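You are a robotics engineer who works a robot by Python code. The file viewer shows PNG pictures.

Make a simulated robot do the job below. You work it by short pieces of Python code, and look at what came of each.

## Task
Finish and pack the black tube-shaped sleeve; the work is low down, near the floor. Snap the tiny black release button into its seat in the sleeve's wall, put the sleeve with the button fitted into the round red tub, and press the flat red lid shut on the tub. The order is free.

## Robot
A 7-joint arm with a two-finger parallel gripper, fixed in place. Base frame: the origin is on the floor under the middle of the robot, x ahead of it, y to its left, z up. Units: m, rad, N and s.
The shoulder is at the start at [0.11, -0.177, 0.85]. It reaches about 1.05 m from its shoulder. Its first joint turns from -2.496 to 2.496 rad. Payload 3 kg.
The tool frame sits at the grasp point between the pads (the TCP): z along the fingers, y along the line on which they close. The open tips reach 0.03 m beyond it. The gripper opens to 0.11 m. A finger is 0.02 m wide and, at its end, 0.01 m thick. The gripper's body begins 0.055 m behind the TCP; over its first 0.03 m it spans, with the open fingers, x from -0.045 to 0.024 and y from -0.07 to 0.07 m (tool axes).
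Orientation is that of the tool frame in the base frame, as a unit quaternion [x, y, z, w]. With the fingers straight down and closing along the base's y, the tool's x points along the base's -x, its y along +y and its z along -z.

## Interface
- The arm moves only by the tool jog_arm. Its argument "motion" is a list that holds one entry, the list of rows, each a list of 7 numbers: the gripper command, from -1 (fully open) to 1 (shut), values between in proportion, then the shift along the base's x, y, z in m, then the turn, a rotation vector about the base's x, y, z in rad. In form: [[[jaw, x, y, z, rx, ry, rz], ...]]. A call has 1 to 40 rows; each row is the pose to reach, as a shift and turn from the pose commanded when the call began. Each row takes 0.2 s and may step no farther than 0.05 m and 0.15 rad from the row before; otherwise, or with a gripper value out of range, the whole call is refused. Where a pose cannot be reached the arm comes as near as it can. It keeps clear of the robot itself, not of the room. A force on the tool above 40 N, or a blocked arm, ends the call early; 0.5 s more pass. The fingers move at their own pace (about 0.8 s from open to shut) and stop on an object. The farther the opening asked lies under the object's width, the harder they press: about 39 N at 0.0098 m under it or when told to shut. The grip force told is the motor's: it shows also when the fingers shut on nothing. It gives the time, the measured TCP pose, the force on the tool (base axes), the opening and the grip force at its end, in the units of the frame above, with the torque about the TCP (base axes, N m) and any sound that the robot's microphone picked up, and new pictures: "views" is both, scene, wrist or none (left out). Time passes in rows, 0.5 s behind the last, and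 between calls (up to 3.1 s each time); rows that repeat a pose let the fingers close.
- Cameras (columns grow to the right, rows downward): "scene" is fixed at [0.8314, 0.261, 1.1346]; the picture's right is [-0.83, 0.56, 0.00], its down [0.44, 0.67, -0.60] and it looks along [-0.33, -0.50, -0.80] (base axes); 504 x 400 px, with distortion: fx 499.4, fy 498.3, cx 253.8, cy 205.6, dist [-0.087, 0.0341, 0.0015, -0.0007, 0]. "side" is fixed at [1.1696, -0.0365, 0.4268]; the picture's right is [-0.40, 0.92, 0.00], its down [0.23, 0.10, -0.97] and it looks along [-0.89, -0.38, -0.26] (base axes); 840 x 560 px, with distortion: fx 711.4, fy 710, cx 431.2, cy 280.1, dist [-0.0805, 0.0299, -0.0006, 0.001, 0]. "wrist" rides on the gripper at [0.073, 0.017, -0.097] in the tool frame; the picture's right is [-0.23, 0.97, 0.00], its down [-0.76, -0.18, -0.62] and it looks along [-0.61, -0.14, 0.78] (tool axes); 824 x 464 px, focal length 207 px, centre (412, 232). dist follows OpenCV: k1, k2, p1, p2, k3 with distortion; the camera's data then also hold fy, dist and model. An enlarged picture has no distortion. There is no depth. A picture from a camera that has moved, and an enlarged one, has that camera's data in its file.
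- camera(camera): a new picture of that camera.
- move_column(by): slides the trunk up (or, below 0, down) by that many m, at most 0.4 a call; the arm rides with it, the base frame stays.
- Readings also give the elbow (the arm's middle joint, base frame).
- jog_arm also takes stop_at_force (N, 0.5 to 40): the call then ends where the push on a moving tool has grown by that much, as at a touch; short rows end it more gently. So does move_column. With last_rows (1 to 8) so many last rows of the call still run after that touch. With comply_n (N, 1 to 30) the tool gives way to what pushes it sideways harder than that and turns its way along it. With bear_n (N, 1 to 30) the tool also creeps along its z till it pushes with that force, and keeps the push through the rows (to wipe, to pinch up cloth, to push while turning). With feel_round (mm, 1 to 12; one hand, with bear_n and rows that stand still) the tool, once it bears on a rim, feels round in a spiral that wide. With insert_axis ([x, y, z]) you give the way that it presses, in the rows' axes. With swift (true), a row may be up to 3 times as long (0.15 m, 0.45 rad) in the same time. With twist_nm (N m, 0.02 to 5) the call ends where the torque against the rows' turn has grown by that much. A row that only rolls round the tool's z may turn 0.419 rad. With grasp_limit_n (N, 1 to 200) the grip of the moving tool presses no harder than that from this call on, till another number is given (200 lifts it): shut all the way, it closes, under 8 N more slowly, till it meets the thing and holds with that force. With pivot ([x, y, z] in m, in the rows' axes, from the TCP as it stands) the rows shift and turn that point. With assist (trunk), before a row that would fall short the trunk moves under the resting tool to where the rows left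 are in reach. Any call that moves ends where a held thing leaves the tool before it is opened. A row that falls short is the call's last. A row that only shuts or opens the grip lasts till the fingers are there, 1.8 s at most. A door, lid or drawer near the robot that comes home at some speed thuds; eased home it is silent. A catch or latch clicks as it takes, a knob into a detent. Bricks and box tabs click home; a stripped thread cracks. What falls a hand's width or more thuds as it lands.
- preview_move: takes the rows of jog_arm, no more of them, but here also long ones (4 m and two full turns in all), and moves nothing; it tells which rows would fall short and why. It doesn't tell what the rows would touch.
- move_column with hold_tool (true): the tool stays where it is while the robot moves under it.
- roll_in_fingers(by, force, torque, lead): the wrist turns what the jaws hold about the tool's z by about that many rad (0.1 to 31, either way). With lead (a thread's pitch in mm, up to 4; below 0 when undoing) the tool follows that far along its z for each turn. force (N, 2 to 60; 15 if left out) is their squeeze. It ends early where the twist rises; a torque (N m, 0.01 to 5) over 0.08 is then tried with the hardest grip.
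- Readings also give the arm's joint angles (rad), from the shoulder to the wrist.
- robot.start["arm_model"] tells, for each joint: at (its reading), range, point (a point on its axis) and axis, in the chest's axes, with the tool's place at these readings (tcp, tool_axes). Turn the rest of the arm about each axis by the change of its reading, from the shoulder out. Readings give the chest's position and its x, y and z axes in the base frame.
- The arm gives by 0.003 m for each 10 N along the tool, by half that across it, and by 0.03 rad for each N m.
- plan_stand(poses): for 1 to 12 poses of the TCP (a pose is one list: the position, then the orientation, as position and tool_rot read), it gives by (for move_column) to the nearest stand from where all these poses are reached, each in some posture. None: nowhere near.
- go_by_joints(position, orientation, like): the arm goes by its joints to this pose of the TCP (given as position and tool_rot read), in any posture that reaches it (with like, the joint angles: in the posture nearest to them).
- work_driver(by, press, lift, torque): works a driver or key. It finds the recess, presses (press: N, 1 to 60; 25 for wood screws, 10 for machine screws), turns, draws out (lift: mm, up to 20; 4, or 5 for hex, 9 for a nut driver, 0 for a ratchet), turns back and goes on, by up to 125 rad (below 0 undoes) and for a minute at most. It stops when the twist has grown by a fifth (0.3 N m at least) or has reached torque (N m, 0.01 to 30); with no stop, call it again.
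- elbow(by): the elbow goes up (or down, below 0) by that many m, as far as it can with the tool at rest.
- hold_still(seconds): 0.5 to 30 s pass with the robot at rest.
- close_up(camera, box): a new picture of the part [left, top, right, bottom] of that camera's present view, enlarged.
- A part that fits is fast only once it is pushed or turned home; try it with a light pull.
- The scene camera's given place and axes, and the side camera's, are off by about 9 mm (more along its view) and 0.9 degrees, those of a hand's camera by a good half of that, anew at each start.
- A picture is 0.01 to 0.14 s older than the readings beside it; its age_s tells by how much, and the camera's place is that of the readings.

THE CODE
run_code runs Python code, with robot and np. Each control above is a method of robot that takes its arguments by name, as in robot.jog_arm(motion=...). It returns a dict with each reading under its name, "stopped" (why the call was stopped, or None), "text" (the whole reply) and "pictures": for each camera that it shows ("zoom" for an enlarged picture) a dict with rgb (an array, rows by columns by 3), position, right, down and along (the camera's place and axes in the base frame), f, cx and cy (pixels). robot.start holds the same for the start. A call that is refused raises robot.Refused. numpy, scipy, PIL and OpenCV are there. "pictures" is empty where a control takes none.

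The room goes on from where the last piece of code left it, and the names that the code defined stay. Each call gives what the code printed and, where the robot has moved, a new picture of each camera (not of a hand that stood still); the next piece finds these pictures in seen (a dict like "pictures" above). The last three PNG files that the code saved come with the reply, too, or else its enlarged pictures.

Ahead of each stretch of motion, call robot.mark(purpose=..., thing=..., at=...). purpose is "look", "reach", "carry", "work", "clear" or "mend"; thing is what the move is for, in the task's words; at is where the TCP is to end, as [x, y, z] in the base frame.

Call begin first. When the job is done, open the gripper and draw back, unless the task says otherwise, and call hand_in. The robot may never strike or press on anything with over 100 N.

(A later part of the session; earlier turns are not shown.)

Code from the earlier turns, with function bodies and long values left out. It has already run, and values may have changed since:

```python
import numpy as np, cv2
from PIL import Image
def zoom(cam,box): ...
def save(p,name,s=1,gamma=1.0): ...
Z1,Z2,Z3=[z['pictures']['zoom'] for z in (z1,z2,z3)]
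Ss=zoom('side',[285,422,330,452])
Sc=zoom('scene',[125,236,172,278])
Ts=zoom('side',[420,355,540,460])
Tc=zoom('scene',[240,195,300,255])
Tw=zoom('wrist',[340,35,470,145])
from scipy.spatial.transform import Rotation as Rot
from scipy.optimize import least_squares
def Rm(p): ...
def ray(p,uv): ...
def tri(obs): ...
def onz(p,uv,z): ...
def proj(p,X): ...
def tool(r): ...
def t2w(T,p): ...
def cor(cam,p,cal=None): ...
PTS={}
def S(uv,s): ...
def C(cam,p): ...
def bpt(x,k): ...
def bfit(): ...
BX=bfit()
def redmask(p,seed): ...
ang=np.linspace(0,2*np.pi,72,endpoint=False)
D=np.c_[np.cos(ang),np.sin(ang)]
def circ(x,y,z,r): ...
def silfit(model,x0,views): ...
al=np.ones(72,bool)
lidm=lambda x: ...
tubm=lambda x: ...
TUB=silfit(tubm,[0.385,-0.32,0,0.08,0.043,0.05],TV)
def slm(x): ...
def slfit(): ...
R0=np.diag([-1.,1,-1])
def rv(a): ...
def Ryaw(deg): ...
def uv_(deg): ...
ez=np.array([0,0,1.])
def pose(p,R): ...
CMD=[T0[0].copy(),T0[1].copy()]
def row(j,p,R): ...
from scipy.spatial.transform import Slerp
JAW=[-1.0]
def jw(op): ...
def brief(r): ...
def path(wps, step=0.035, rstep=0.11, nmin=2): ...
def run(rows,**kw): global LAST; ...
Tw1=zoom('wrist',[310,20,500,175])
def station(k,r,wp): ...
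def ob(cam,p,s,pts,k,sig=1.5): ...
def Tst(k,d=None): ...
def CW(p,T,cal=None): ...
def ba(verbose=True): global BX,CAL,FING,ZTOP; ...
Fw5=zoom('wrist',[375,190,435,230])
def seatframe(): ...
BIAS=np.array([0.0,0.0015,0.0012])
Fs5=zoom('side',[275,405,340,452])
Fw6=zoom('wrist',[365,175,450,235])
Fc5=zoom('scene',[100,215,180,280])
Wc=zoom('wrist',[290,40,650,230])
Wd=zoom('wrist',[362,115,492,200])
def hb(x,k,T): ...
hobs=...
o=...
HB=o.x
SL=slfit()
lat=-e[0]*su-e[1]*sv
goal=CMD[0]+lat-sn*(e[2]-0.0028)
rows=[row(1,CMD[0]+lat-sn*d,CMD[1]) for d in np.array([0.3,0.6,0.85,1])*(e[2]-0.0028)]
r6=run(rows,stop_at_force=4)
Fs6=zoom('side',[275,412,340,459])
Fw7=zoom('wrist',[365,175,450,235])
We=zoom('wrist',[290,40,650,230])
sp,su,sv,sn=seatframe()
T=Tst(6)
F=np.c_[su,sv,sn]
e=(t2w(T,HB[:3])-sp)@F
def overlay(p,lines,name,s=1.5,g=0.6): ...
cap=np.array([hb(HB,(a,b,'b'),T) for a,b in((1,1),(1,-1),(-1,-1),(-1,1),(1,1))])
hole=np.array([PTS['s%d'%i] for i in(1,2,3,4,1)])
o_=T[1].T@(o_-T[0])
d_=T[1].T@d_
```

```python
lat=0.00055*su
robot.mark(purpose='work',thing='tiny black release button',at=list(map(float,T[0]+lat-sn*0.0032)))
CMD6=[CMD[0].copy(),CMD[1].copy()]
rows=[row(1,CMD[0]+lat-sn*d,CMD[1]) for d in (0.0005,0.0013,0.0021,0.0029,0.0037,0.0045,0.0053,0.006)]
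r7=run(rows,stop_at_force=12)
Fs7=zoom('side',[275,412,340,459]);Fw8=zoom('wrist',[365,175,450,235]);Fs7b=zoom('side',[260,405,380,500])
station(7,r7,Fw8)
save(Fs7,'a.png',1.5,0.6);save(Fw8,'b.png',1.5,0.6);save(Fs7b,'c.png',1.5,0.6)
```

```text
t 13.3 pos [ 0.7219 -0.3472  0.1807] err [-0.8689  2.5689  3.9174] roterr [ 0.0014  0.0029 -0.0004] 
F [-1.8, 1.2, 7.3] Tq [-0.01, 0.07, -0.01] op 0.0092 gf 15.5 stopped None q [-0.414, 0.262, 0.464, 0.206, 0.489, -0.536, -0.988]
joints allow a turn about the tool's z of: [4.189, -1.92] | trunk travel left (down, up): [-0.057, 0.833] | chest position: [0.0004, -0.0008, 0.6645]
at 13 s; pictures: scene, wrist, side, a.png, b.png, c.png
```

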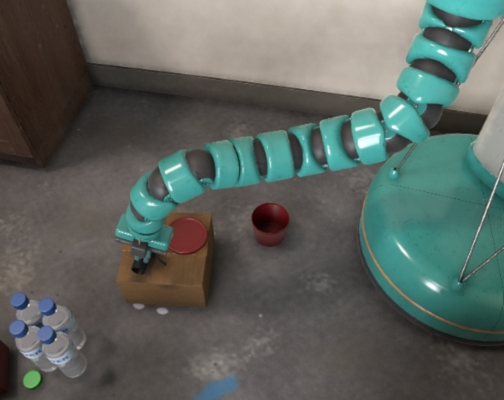

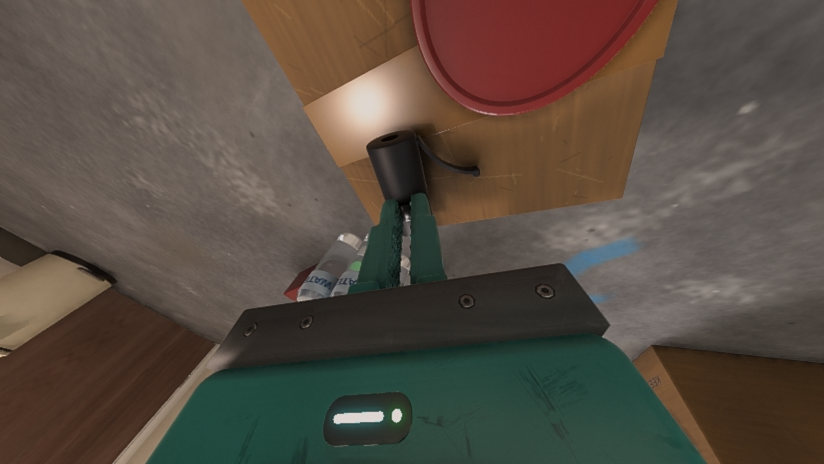

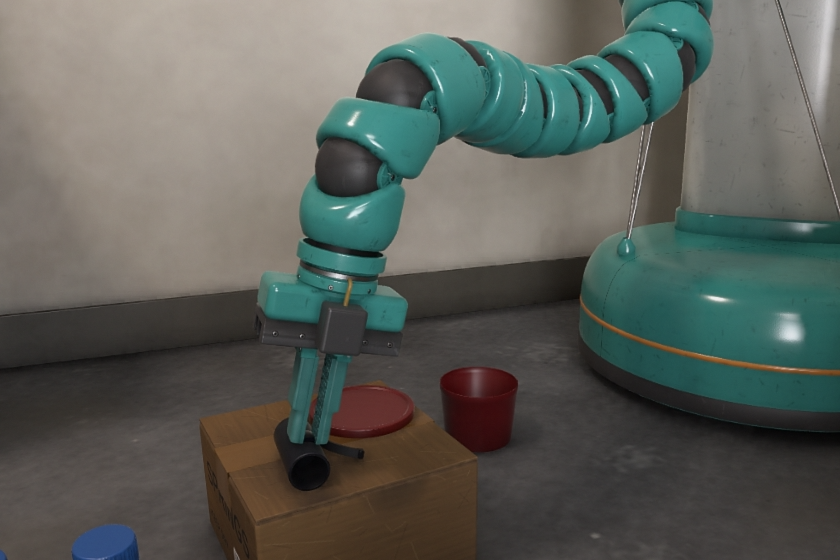

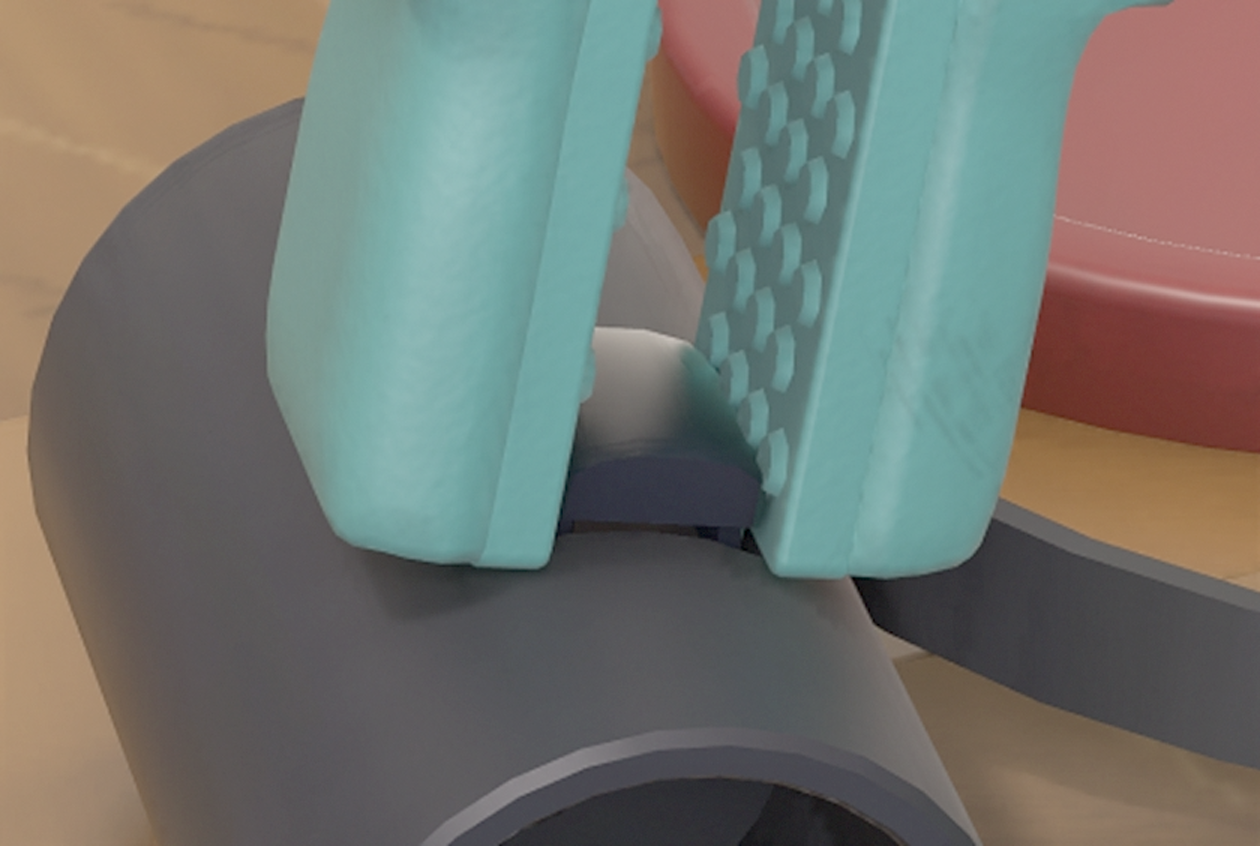

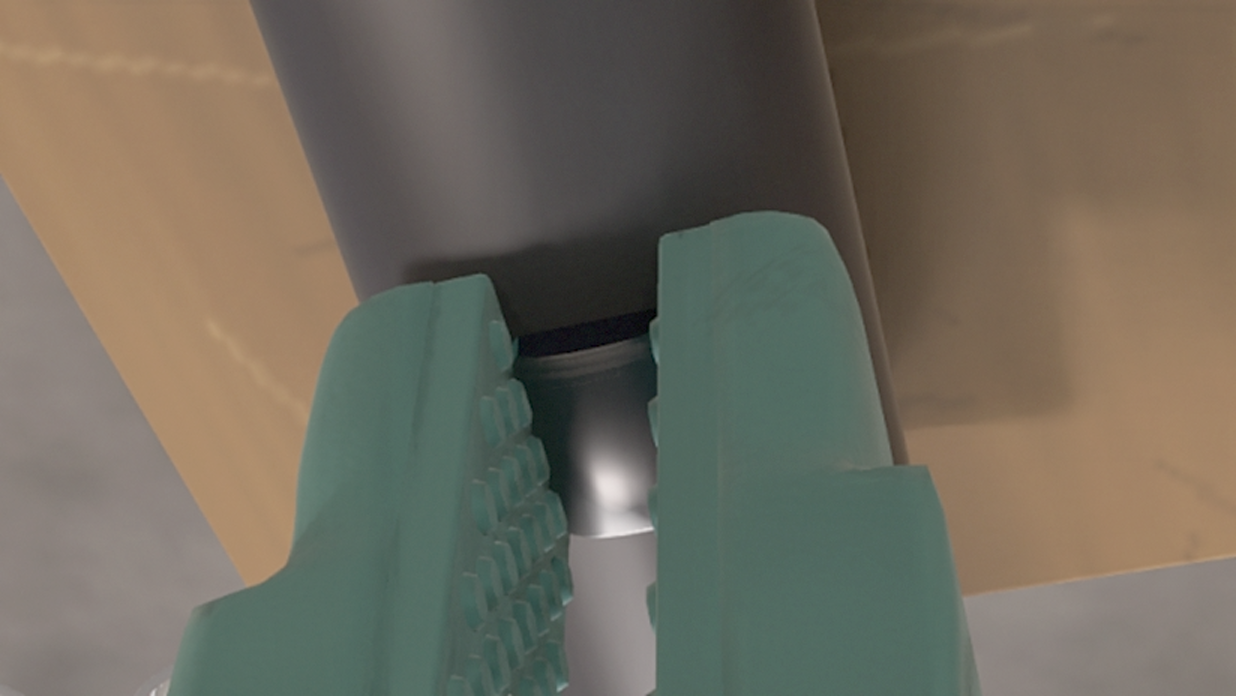

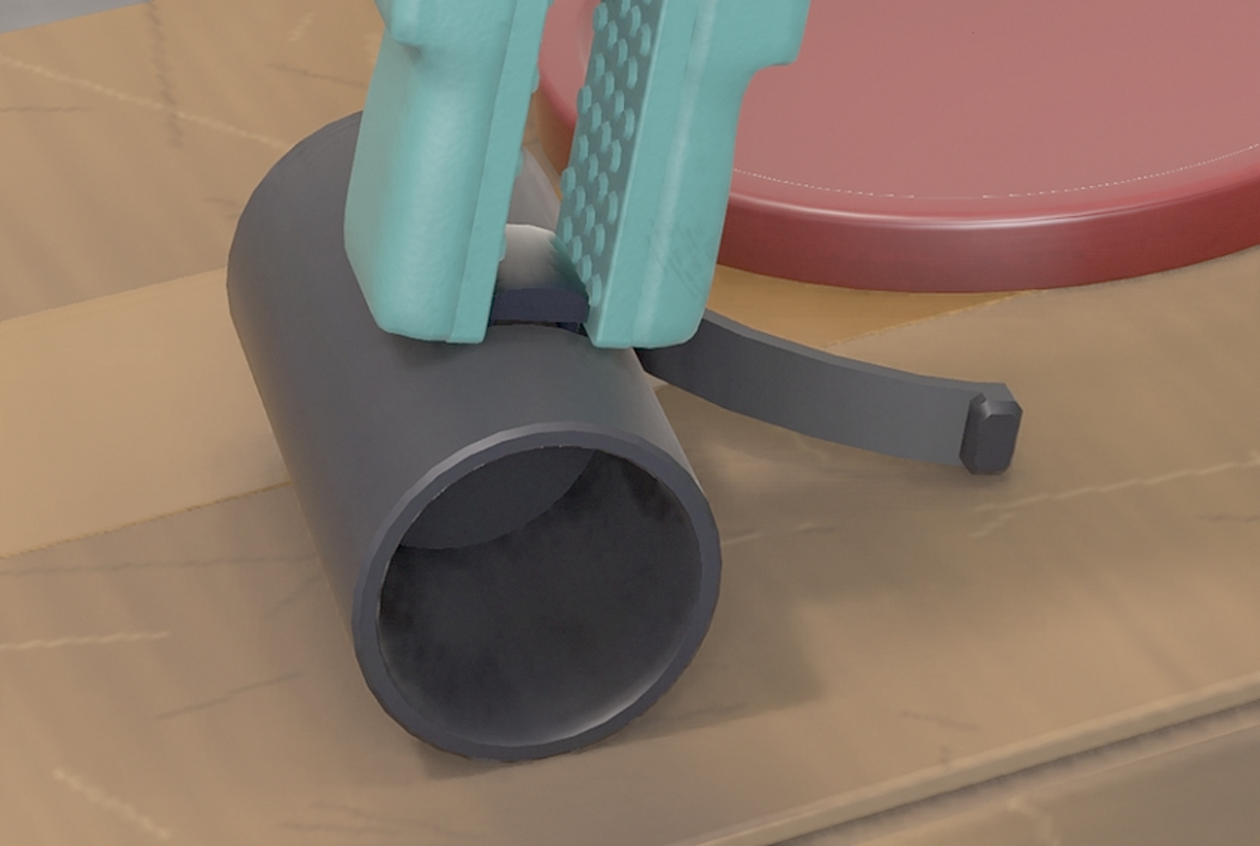

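```python
robot.mark(purpose='work',thing='tiny black release button',at=list(map(float,CMD[0]+sn*0.011)))
j=jw(0.016)
rows=[row(1,CMD[0]+sn*0.0022,CMD[1]),row(j,CMD[0]+sn*0.0022,CMD[1]),row(j,CMD[0]+sn*0.006,CMD[1]),row(j,CMD[0]+sn*0.011,CMD[1])]
r8=run(rows)
Fs8=zoom('side',[275,412,340,459]);Fw9=zoom('wrist',[365,175,450,235]);Fc8=zoom('scene',[120,240,170,280])
station(8,r8,Fw9)
save(Fs8,'a.png',1.5,0.6);save(Fw9,'b.png',1.5,0.6);save(Fc8,'c.png',2,0.6)
```

```text
t 14.8 pos [ 0.7205 -0.3453  0.1888] err [-0.4867  2.7021  1.3075] roterr [ 0.0022  0.0008 -0.002 ] 
F [0.2, -0.2, -0.7] Tq [0.0, -0.03, -0.03] op 0.0157 gf 0.1 stopped None q [-0.412, 0.258, 0.471, 0.216, 0.506, -0.548, -0.97]
joints allow a turn about the tool's z of: [4.189, -1.92] | trunk travel left (down, up): [-0.057, 0.833] | chest position: [0.0008, -0.001, 0.6644] | heard: snap
at 15 s; pictures: scene, wrist, side, a.png, b.png, c.png
```

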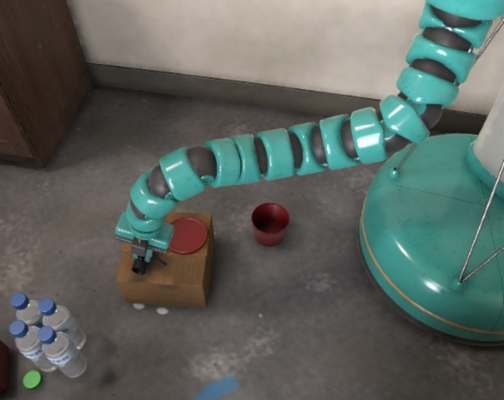

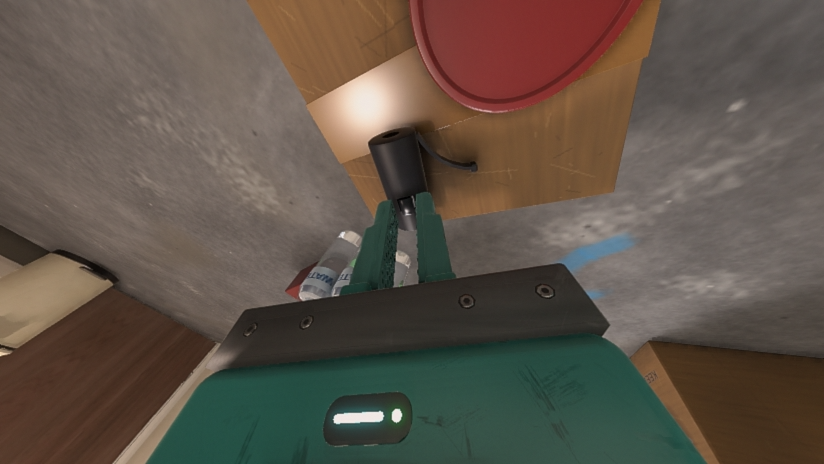

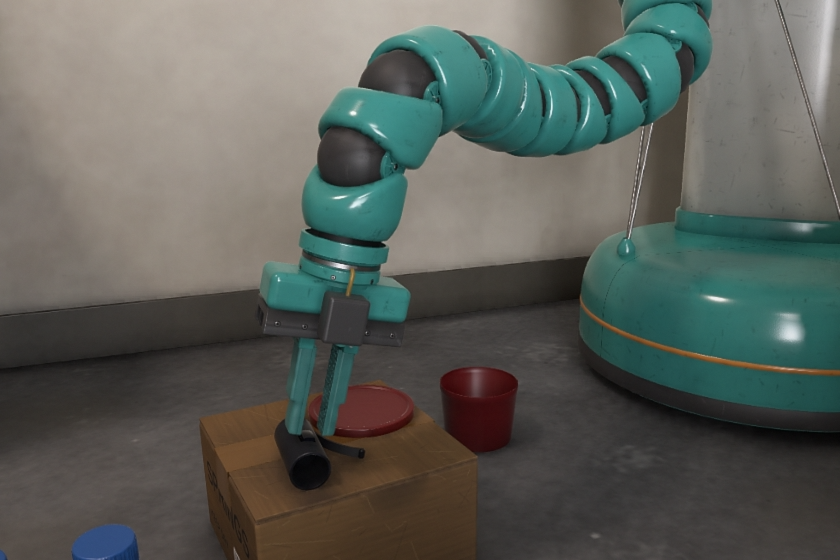

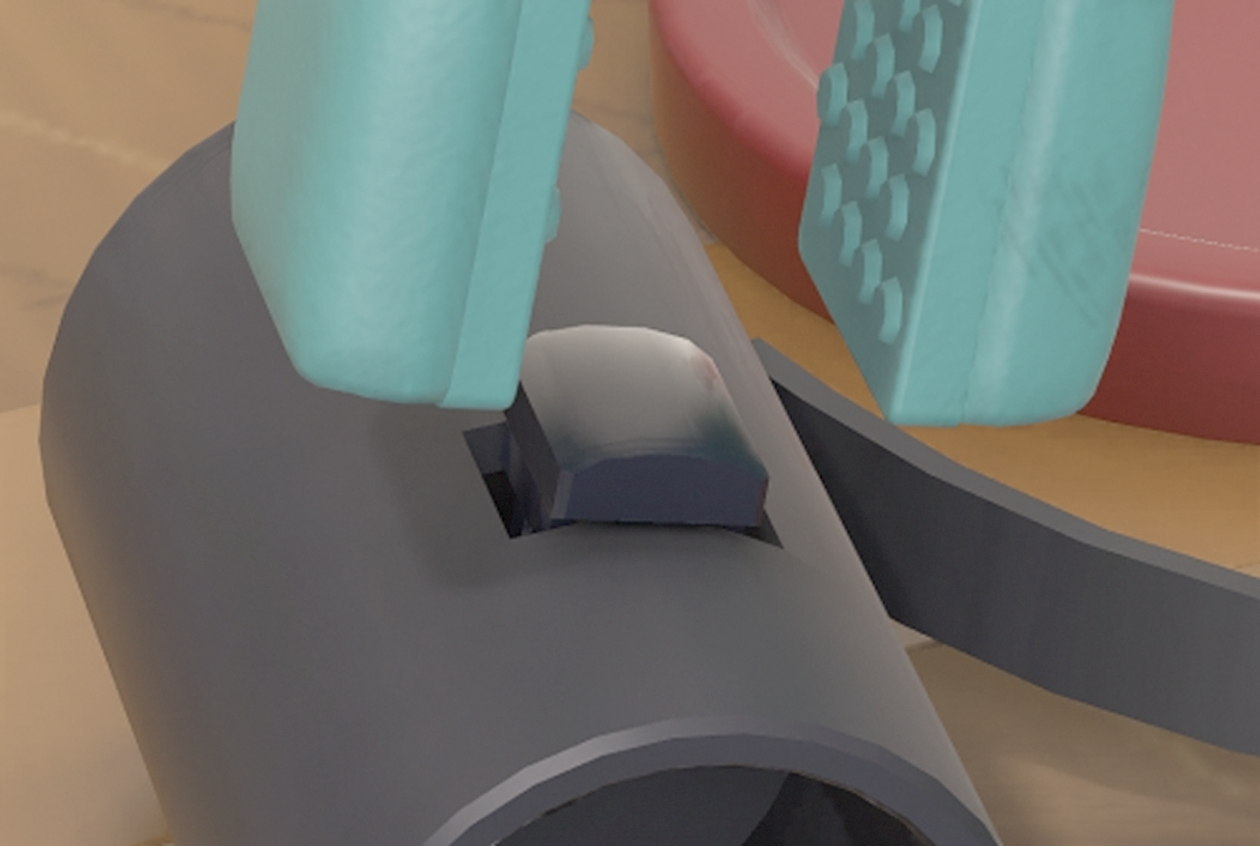

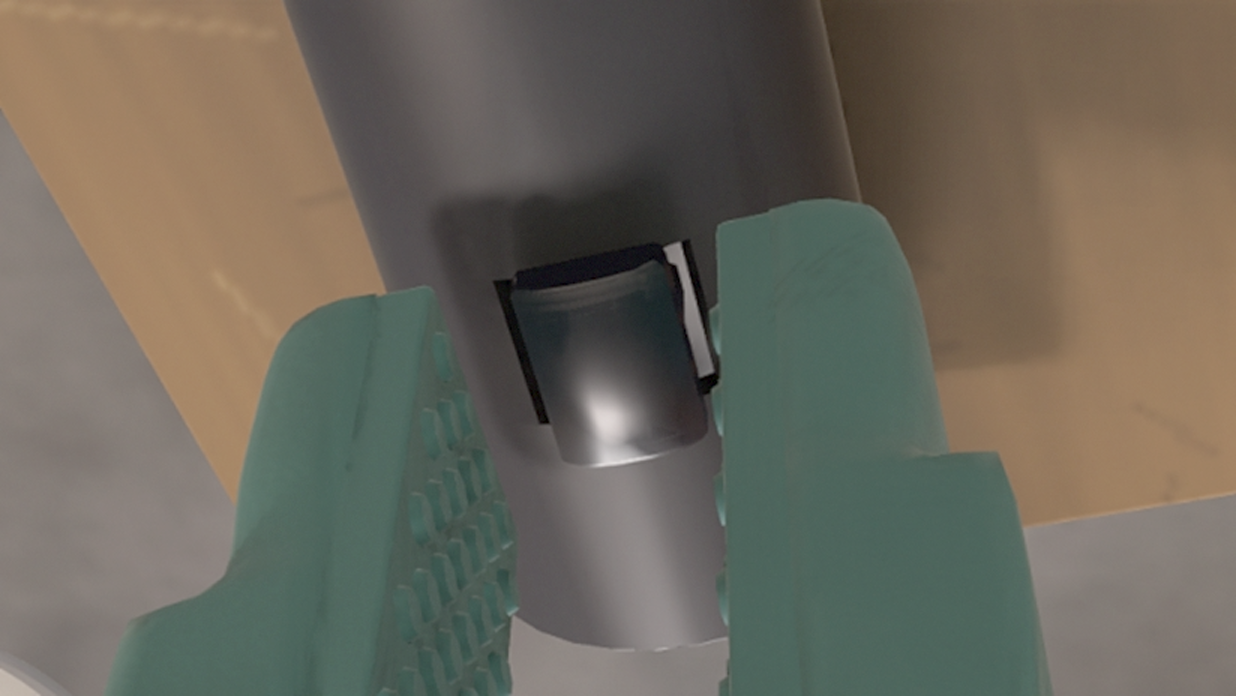

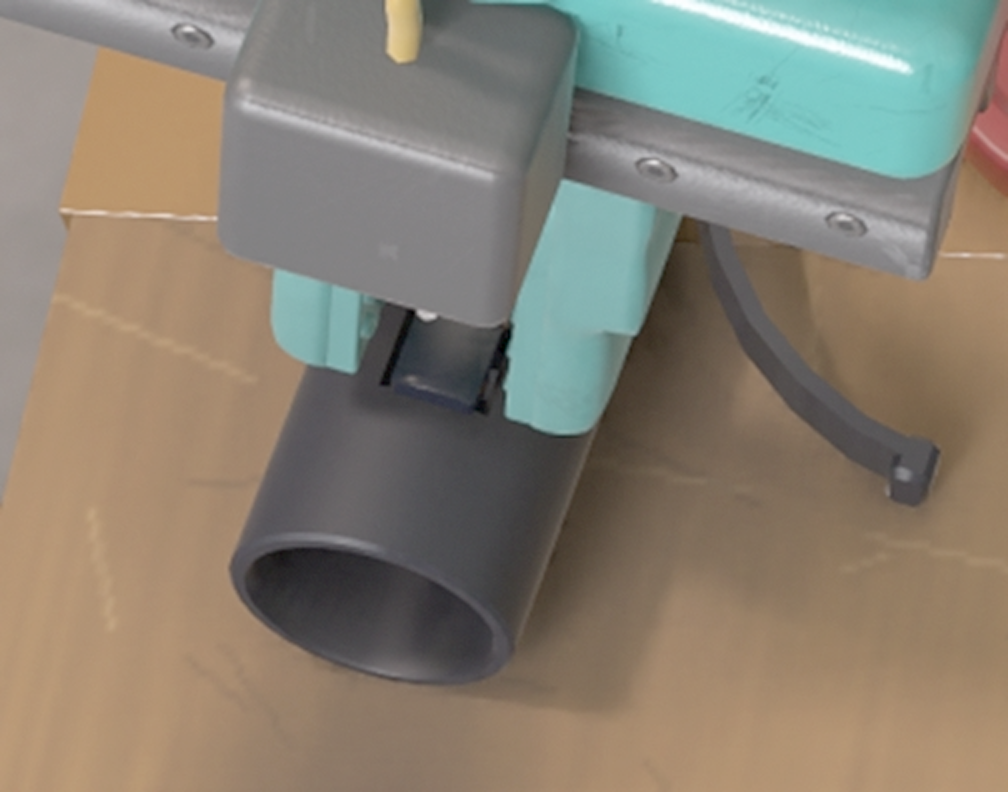

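```python
cw5=CW(Wd,Tst(5))
def toS(X): return (X-SL[:3])@F
print('root top',toS(tri([(C('side',Ss),(533,188)),(C('scene',Sc),S((639,205),2)),(cw5,S((714,173),2))])[0]))
print('knob',toS(tri([(C('side',Z1),(671,315)),(cw5,S((1339,524),2))])[0]))
def onplane(p,uv,p0,n):
    o,d=ray(p,uv);return o+d*((p0-o)@n)/(d@n)
clip=np.array([toS(onplane(cw5,S(uv,2),SL[:3]+sn*0.0035,sn)) for uv in [(714,173),(770,262),(866,368),(968,448),(1083,502),(1200,533),(1285,533),(1285,513),(1339,505),(1350,520),(1350,572),(1335,590),(1285,588),(1280,566),(1200,565),(1080,538),(958,484),(852,400),(752,289),(697,200)]])
print((clip*1000).round(1)[:,:2].tolist())
# tub refit
def Cw(p,k): return CW(p,Tst(k))
def silfit(model,x0,views):
    H=[(redmask(p,seed)@D.T).max(0)+0.3 for p,seed,m in views]
    def f(x): return np.concatenate([((proj(p,model(x))@D.T).max(0)-h)[m] for (p,seed,m),h in zip(views,H)])
    s=least_squares(f,x0,x_scale=0.001,loss='soft_l1');print(s.x,'rms',s.fun.std(),np.abs(s.fun).max());return s.x
TV=[(C('side',Ts),(400,350),~((ang>1.55)&(ang<3.1))),(C('scene',Tc),(250,290),al),(Cw(Tw,0),(412,380),al),(Cw(Tw1,1),(412,370),al)]
TUB=silfit(tubm,TUB,TV)
for z in(0.0015,0.004):
    q=np.array([onz(Cw(Tw1,1),S(uv,1.5),z) for uv in[(610,162),(752,330),(612,496),(473,330),(530,192),(700,205)]]);print(np.linalg.norm(q[:,:2]-TUB[:2],axis=1))
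    q=np.array([onz(C('scene',Tc),S(uv,2),z) for uv in[(500,343),(640,393),(682,440),(360,385)]]);print(np.linalg.norm(q[:,:2]-TUB[:2],axis=1))
```

```text
root top [-0.0338  0.0184  0.0037]
knob [-0.0027  0.0551  0.0038]
[[-34.0, 18.3], [-28.0, 20.6], [-20.2, 25.4], [-13.5, 31.2], [-8.1, 38.2], [-4.1, 45.8], [-2.8, 51.4], [-4.2, 51.5], [-3.9, 55.1], [-2.7, 55.8], [1.0, 55.6], [2.1, 54.5], [1.1, 51.2], [-0.5, 50.9], [-1.9, 45.6], [-5.7, 37.7], [-11.3, 30.1], [-18.4, 24.2], [-26.7, 19.2], [-32.7, 16.9]]
[ 0.3912 -0.324   0.0009  0.0774  0.0416  0.0489] rms 0.7640493967243573 2.694949229653389
[0.0409 0.041  0.0408 0.0406 0.0408 0.0404]
[0.0416 0.0414 0.0416 0.0422]
[0.0408 0.0408 0.0403 0.0403 0.0406 0.0404]
[0.0399 0.0401 0.0407 0.0409]
at 15 s; pictures: none, as the robot has not moved
```

```python
from scipy.optimize import minimize
t_=np.linspace(0,2*np.pi,48,endpoint=False)
SP=np.r_[np.concatenate([np.c_[k*0.0352+0*t_,0.0169*np.cos(t_),0.0169*np.sin(t_)] for k in(-1,1)]),np.c_[clip[:,:2],np.full(len(clip),0.0038)],np.c_[clip[:,:2],np.full(len(clip),-0.0038)]]
def fingers(op):
    P=[]
    for z in np.linspace(0.03,-0.055,44):
        t=0.0105 if z>0.005 else (0.0145 if z>-0.04 else 0.017)
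        for sx in(-1,1):
            for sy in(-1,1):
                P+=[[sx*0.0102,sy*(op/2+t),z],[sx*0.0102,sy*op/2,z]]
    return np.array(P)
BODY=np.array([[x,y,-0.055] for x in np.linspace(-0.025,0.025,6) for y in np.linspace(-.056,.056,12)]+[[x,y,-0.055] for x in(-0.045,-0.035) for y in(-.017,0,.017)])
ZR=0.0772
def rin(z): return np.interp(z,[0.003,0.070,ZR],[0.0405,0.0472,0.0477])
def clear(P):
    c=rin(P[:,2])-np.hypot(P[:,0],P[:,1]);a=P[:,2]-ZR
    return np.where(a>0,np.hypot(np.maximum(c,0),a),c)
def best(Tg,op,roll,z):
    G=t2w(Tg,np.r_[fingers(op),BODY]);R=rv([np.radians(roll),0,0]);A=SP@R.T;B=G@R.T;out=[]
    for cu in np.arange(-0.004,0.0041,0.001):
        for cv in np.arange(-0.014,0.008,0.0005):
            o=np.array([cu,cv,z]);a,b=clear(A+o).min(),clear(B+o).min();out.append((min(a,b),a,b,cu,cv))
    return (np.array(max(out))*1000).round(1)
Tbtn=(np.array([0.0095,0,0.0168+0.0298]),R0)
for z in(0.04,0.035,0.03,0.025,0.02):
    print(z,[(roll,best(Tbtn,0.014,roll,z).tolist()) for roll in(15,20,25)])
far=(np.array([0,0,1.]),R0)
print([(roll,best(far,0.014,roll,0.02).tolist()) for roll in(25,30,35,40,45,50,55,60)])
```

```text
0.04 [(15, [-0.2, -0.2, 1.6, 0.0, -9.5]), (20, [-0.2, -0.1, -0.2, -1.0, -8.0]), (25, [-1.2, -1.1, -1.2, -4.0, -5.5])]
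0.035 [(15, [-0.7, -0.7, 0.5, 0.0, -9.5]), (20, [-1.2, -1.2, -1.2, -2.0, -7.5]), (25, [-2.6, -2.4, -2.6, -4.0, -4.5])]
0.03 [(15, [-1.2, -1.2, -0.8, 0.0, -9.5]), (20, [-2.2, -2.2, -2.1, -2.0, -7.0]), (25, [-4.0, -3.9, -4.0, -4.0, -3.5])]
0.025 [(15, [-1.8, -1.7, -1.8, 0.0, -9.5]), (20, [-3.3, -3.3, -3.1, -3.0, -6.5]), (25, [-5.2, -4.9, -5.2, -4.0, -3.0])]
0.02 [(15, [-2.7, -2.7, -2.7, 0.0, -9.0]), (20, [-4.4, -4.4, -4.2, -4.0, -6.0]), (25, [-6.6, -6.4, -6.6, -4.0, -2.0])]
[(25, [-0.8, -0.8, 814.5, 0.0, -7.5]), (30, [0.1, 0.1, 774.1, 0.0, -6.0]), (35, [1.1, 1.1, 727.3, 0.0, -4.0]), (40, [2.1, 2.1, 674.6, 0.0, -2.0]), (45, [3.0, 3.0, 616.3, 0.0, 0.0]), (50, [3.0, 3.0, 552.9, 0.0, 0.0]), (55, [3.0, 3.0, 484.8, 0.0, 0.0]), (60, [3.0, 3.0, 412.6, 0.0, 0.0])]
at 15 s; pictures: none, as the robot has not moved
```

```python
g=CMD6[0]+0.0003*su-0.0003*sv-sn*0.0022
robot.mark(purpose='work',thing='tiny black release button',at=list(map(float,g+BIAS+sn*0.004)))
rows=[row(JAW[0],g+sn*0.003,CMD[1]),row(JAW[0],g,CMD[1]),row(1,g,CMD[1]),row(1,g+sn*0.002,CMD[1]),row(1,g+sn*0.004,CMD[1])]
r9=run(rows,grasp_limit_n=15)
Fs9=zoom('side',[260,405,380,500]);Fw10=zoom('wrist',[365,175,450,235])
save(Fs9,'a.png',1.5,0.6);save(Fw10,'b.png',1.5,0.6)
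```

```text
t 17.1 pos [ 0.7209 -0.3476  0.1854] err [-0.6366  1.2993  0.9547] roterr [ 0.0021  0.001  -0.0001] 
F [0.4, -0.8, 0.4] Tq [0.0, 0.01, 0.01] op 0.0089 gf 23.2 stopped None q [-0.408, 0.26, 0.468, 0.213, 0.499, -0.545, -0.979]
joints allow a turn about the tool's z of: [4.189, -1.92] | trunk travel left (down, up): [-0.057, 0.833] | chest position: [0.0008, -0.001, 0.6644]
at 17 s; pictures: scene, wrist, side, a.png, b.png
```

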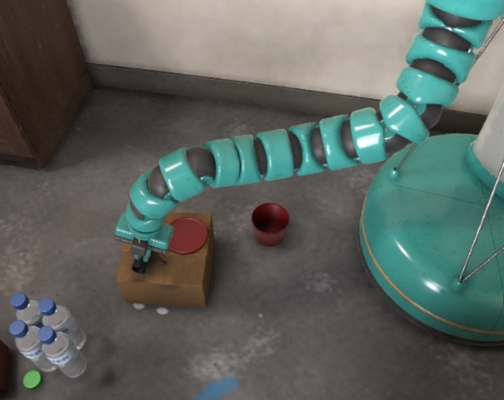

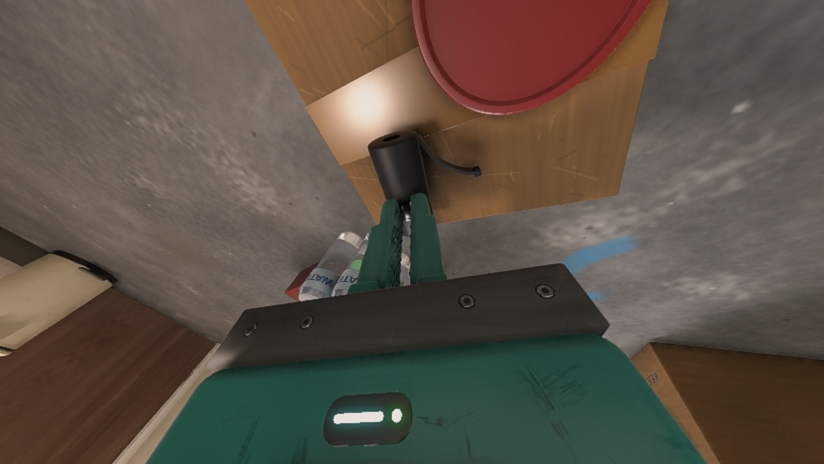

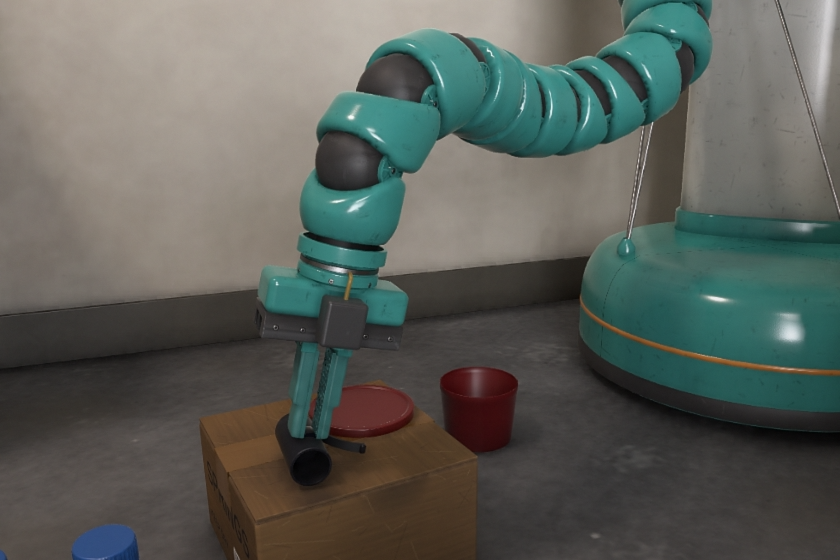

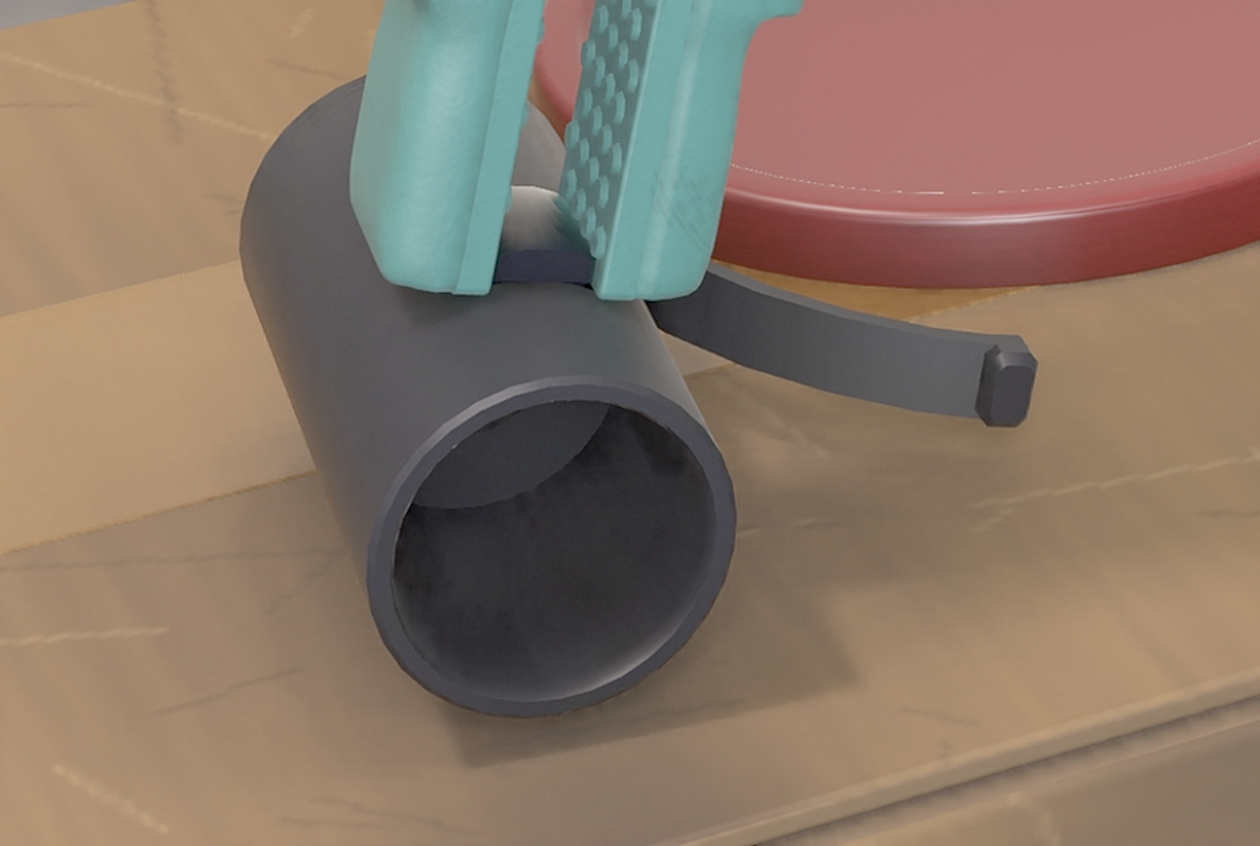

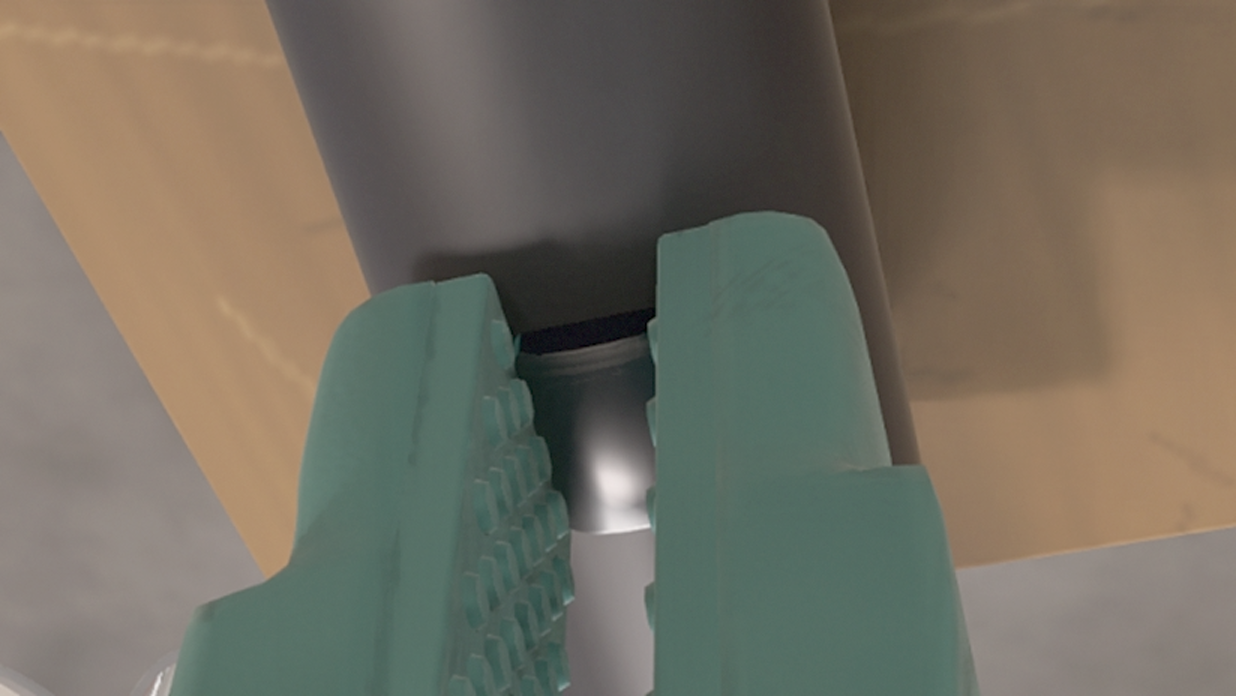

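```python
def strapgrasp(beta=35,a=29,A=(-0.0056,0.0415,-0.004)):
    b=np.radians(beta);t=np.array([np.sin(np.radians(a)),np.cos(np.radians(a)),0]);w=ez*np.cos(b)+t*np.sin(b);x=-t*np.cos(b)+ez*np.sin(b)
    R=np.c_[x,np.cross(-w,x),-w];return np.array(A)-R@[-0.01,0,0.03],R
for beta in(25,30,35):
    Tg=strapgrasp(beta);G=t2w(Tg,fingers(0.012));Gw=t2w((SL[:3],F),np.r_[G,t2w(Tg,BODY)])
    e_=t2w(Tg,np.array([[x,y,0.03] for x in np.linspace(-.01,.01,11) for y in(-.0165,.0165)]))
    print(beta,'box',(Gw[:,2].min()-0.1195)*1000,'tube',(np.hypot(e_[:,1],e_[:,2]).min()-0.0169)*1000,[(roll,best(Tg,0.012,roll,0.02).tolist()) for roll in(40,45,50)])
Tg=strapgrasp(30)
Rgw=F@Tg[1];pgw=t2w((SL[:3],F),Tg[0])
def tubpose(yaw,roll,z,cv=0.0):
    u,v=uv_(yaw);Fs_=np.c_[u,v,ez]@rv([np.radians(roll),0,0]);o=np.array([TUB[0],TUB[1],z])+v*cv
    return t2w((o,Fs_),Tg[0]),Fs_@Tg[1]
for yaw in(-45,-15,0,15,45,75,105):
    p,R=tubpose(yaw,46,0.02)
    print(yaw,p,-R[:,2],robot.preview_move(motion=[[row(0,pgw-Rgw[:,2]*0.04,Rgw),row(0,pgw,Rgw),row(0,pgw+0.04*ez,Rgw),row(0,p+0.13*ez,R),row(0,p,R)]])['text'])
```

```text
25 box 1.6352001531869527 tube 1.3001482742112034 [(40, [1.8, 1.8, 2.0, 0.0, -2.5]), (45, [2.7, 2.7, 2.9, 0.0, -0.5]), (50, [3.0, 3.0, 5.4, 0.0, 0.0])]
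30 box 1.621739480704626 tube 2.407717628620694 [(40, [1.8, 1.8, 2.0, 0.0, -2.5]), (45, [2.7, 2.7, 2.9, 0.0, -0.5]), (50, [3.0, 3.0, 5.4, 0.0, 0.0])]
35 box 1.6092828237005419 tube 3.6761570323159236 [(40, [1.8, 1.8, 2.0, 0.0, -2.5]), (45, [2.7, 2.7, 2.9, 0.0, -0.5]), (50, [3.0, 3.0, 5.4, 0.0, 0.0])]
-45 [ 0.3988 -0.3128  0.0726] [-0.0543 -0.3971  0.9162] every row is in reach
-15 [ 0.3922 -0.3105  0.0726] [ 0.1515 -0.371   0.9162] would fall short: row 4, 5 (row 4: joint 3, 6 at its end (1 is at the shoulder); short by 0.083 m and 0.419 rad; another posture of the arm reaches the last pose; with assist the robot looks for a place from which the rows are in reach)
0 [ 0.3887 -0.3107  0.0726] [ 0.2424 -0.3192  0.9162] would fall short: row 4, 5 (row 4: joint 3, 6 at its end (1 is at the shoulder); short by 0.081 m and 0.367 rad; another posture of the arm reaches the last pose; with assist the robot looks for a place from which the rows are in reach)
15 [ 0.3854 -0.3118  0.0726] [ 0.3168 -0.2456  0.9162] would fall short: row 4, 5 (row 4: joint 3, 6 at its end (1 is at the shoulder); short by 0.074 m and 0.297 rad; another posture of the arm reaches the last pose; with assist the robot looks for a place from which the rows are in reach)
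45 [ 0.3801 -0.3164  0.0726] [ 0.3971 -0.0543  0.9162] would fall short: row 4, 5 (row 4: joint 3, 6, 7 at its end (1 is at the shoulder); short by 0.045 m and 0.175 rad; another posture of the arm reaches the last pose; with assist the robot looks for a place from which the rows are in reach)
75 [ 0.3778 -0.323   0.0726] [0.371  0.1515 0.9162] would fall short: row 4, 5 (row 4: joint 3, 6 at its end (1 is at the shoulder); short by 0.176 m and 0.698 rad; another posture of the arm reaches the last pose; with assist the robot looks for a place from which the rows are in reach)
105 [ 0.3791 -0.3299  0.0726] [0.2456 0.3168 0.9162] would fall short: row 4, 5 (row 4: joint 3, 6 at its end (1 is at the shoulder); short by 0.163 m and 0.785 rad; another posture of the arm reaches the last pose; with assist the robot looks for a place from which the rows are in reach)
at 17 s; pictures: scene, wrist, side
```

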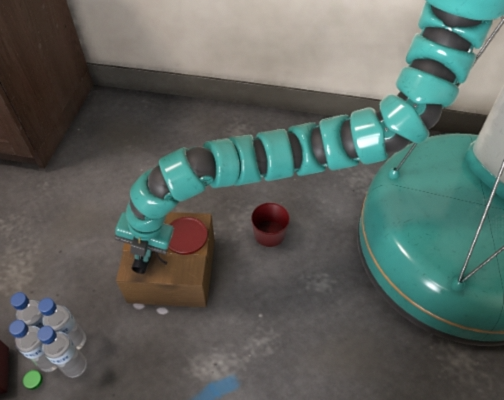

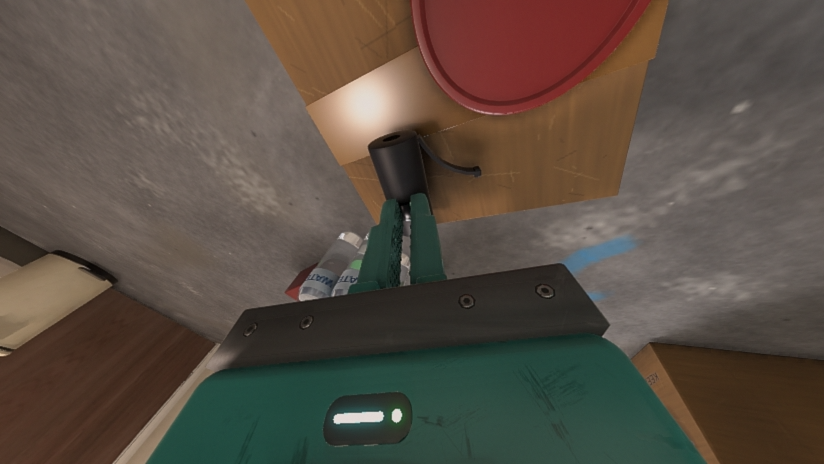

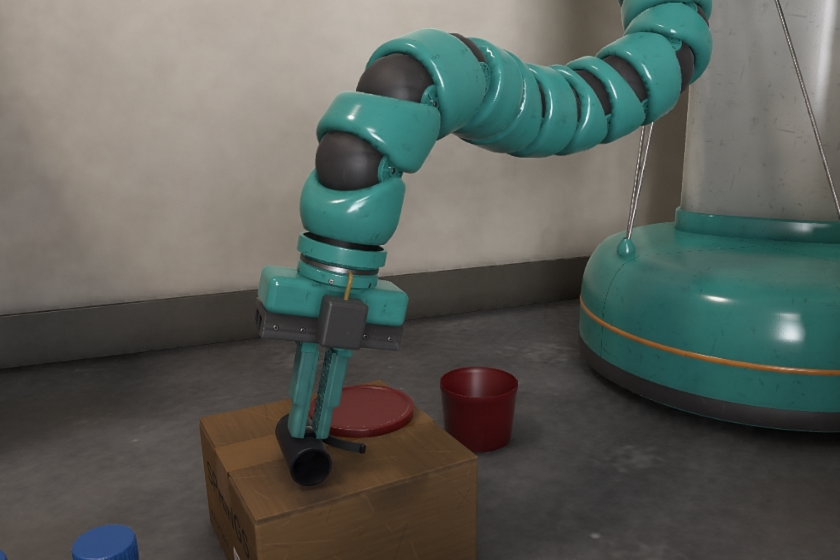

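```python
for beta in(35,42):
    Tg=strapgrasp(beta);Rgw=F@Tg[1];pgw=t2w((SL[:3],F),Tg[0])
    print(beta,pgw,-Rgw[:,2],t2w((pgw,Rgw),BODY)[:,2].min())
    for yaw in(-75,-60,-45,-30,-15):
        p,R=tubpose(yaw,47,0.02)
        print(yaw,-R[:,2],robot.preview_move(motion=[[row(0,pgw-Rgw[:,2]*0.04,Rgw),row(0,pgw,Rgw),row(0,pgw+0.04*ez,Rgw),row(0,p+0.11*ez,R),row(0,p,R)]])['text'][:130])
```

```text
35 [ 0.6837 -0.324   0.1508] [-0.2838  0.6729  0.6831] 0.15399552770582245
-75 [-0.1762 -0.3351  0.9256] every row is in reach
-60 [-0.0835 -0.3693  0.9256] every row is in reach
-45 [ 0.0149 -0.3783  0.9256] would fall short: row 4, 5 (row 4: joint 3, 6 at its end (1 is at the shoulder); short by 0.065 m and 0.419 rad; another posture o
-30 [ 0.1123 -0.3616  0.9256] would fall short: row 4, 5 (row 4: joint 3, 6 at its end (1 is at the shoulder); short by 0.064 m and 0.367 rad; another posture o
-15 [ 0.2021 -0.3202  0.9256] would fall short: row 4, 5 (row 4: joint 3, 6 at its end (1 is at the shoulder); short by 0.063 m and 0.332 rad; another posture o
42 [ 0.6829 -0.3208  0.1488] [-0.2967  0.7509  0.59  ] 0.14335926183560893
-75 [-0.0555 -0.3507  0.9348] would fall short: row 4, 5 (row 4: joint 3, 6 at its end (1 is at the shoulder); short by 0.057 m and 0.471 rad; another posture o
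-60 [ 0.0372 -0.3531  0.9348] would fall short: row 4, 5 (row 4: joint 3, 6 at its end (1 is at the shoulder); short by 0.059 m and 0.436 rad; another posture o
-45 [ 0.1273 -0.3315  0.9348] would fall short: row 4, 5 (row 4: joint 3, 6 at its end (1 is at the shoulder); short by 0.057 m and 0.384 rad; another posture o
-30 [ 0.2088 -0.2872  0.9348] would fall short: row 4, 5 (row 4: joint 3, 6 at its end (1 is at the shoulder); short by 0.051 m and 0.314 rad; another posture o
-15 [ 0.276  -0.2234  0.9348] would fall short: row 4, 5 (row 4: joint 3, 6 at its end (1 is at the shoulder); short by 0.046 m and 0.227 rad; another posture o
at 17 s; pictures: scene, wrist, side
```

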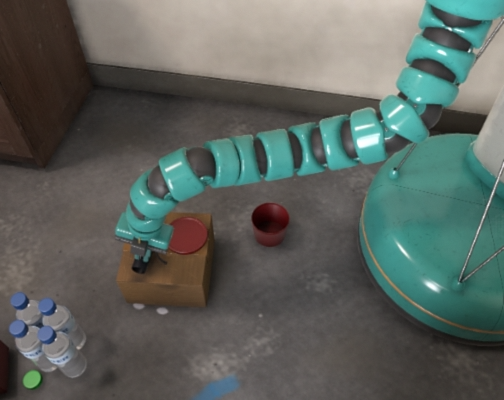

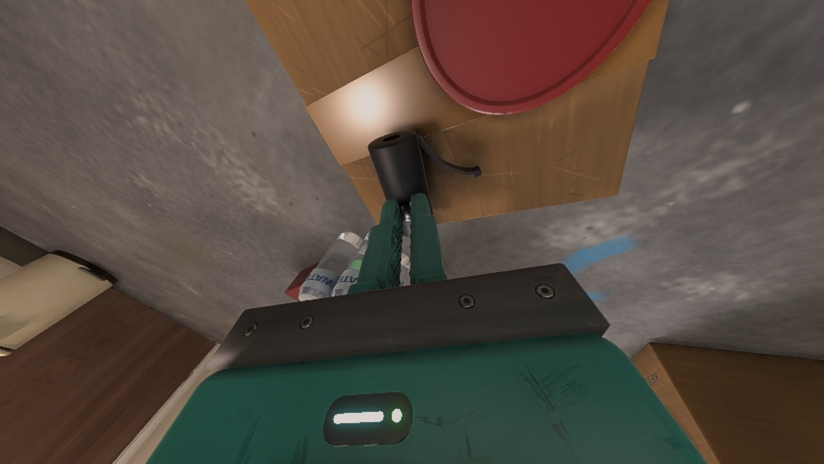

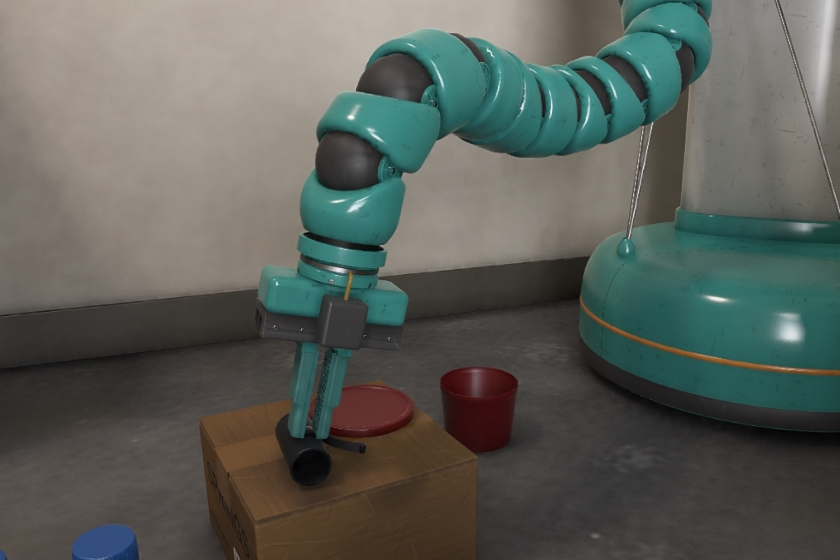

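```python
Tg=strapgrasp(35);Rgw=F@Tg[1];pgw=t2w((SL[:3],F),Tg[0])
BIAS=np.array([-0.0004,0.0015,0.001])
robot.mark(purpose='clear',thing='tiny black release button',at=list(map(float,g+BIAS)))
j=jw(0.015)
r=run([row(1,g+sn*0.0015,CMD[1]),row(1,g,CMD[1]),row(j,g,CMD[1])])
goal=pgw-Rgw[:,2]*0.016-BIAS
robot.mark(purpose='reach',thing='black tube-shaped sleeve',at=list(map(float,goal+BIAS)))
Rh=Slerp([0,1],Rot.from_matrix([CMD[1],Rgw]))
tip0=CMD[0]+CMD[1][:,2]*0.03;tip1=goal+Rgw[:,2]*0.03
def wp(tip,a,j): R=Rh(a).as_matrix();return (tip-R[:,2]*0.03,R,j)
rows=path([wp(tip0+sn*0.014,0.0,j),wp((tip0+tip1)/2+ez*0.022+sv*0.005,0.6,j),wp(tip1-Rgw[:,2]*0.008,0.97,j),wp(tip1,1,j)],step=0.015)
fg=fingers(0.015)
for q in rows:
    G=t2w((CMD[0]+q[1:4]+BIAS,rv(q[4:])@CMD[1]),fg);Gs=toS(G);print(round((np.hypot(Gs[:,1],Gs[:,2]).min()-0.0169)*1000),round(Gs[:,2].min()*1000),end=' | ')
pv=robot.preview_move(motion=[rows])['text'];print(pv)
if pv.startswith('every'):
    r10=run(rows)
    Fs10=zoom('side',[265,390,405,500]);Fw11=zoom('wrist',[330,115,500,240]);Fc10=zoom('scene',[120,230,190,290]);Fs10b=zoom('side',[260,300,520,500])
    station(10,r10,Fw11)
    save(Fs10,'a.png',1.5,0.6);save(Fw11,'b.png',2,0.6);save(Fc10,'c.png',2,0.6)
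```

```text
t 18.0 pos [ 0.7216 -0.3483  0.1816] err [-0.5846  1.2418  1.0492] roterr [0.0058 0.0026 0.    ] 
F [1.1, 0.1, 0.3] Tq [0.01, 0.0, 0.0] op 0.0148 gf 0.2 stopped None q [-0.408, 0.264, 0.463, 0.206, 0.487, -0.538, -0.991]
joints allow a turn about the tool's z of: [4.189, -1.92] | trunk travel left (down, up): [-0.057, 0.833] | chest position: [0.0008, -0.001, 0.6644]
5 21 | 14 30 | 14 30 | 14 30 | 15 30 | 16 30 | 17 30 | 18 31 | 20 32 | 19 28 | 21 24 | 21 20 | 23 17 | 20 12 | 17 9 | every row is in reach
t 21.3 pos [ 0.6807 -0.3124  0.1612] err [1.1517 2.3059 0.4797] roterr [0.0038 0.0041 0.0004] 
F [-0.5, 0.6, 0.4] Tq [-0.06, 0.0, 0.02] op 0.0148 gf 0.0 stopped None q [-0.726, 0.103, 0.497, 0.304, 0.112, -0.553, -1.48]
joints allow a turn about the tool's z of: [4.887, -1.571] | trunk travel left (down, up): [-0.057, 0.833] | chest position: [0.0006, -0.0009, 0.6644]
at 21 s; pictures: scene, wrist, side, a.png, b.png, c.png
```

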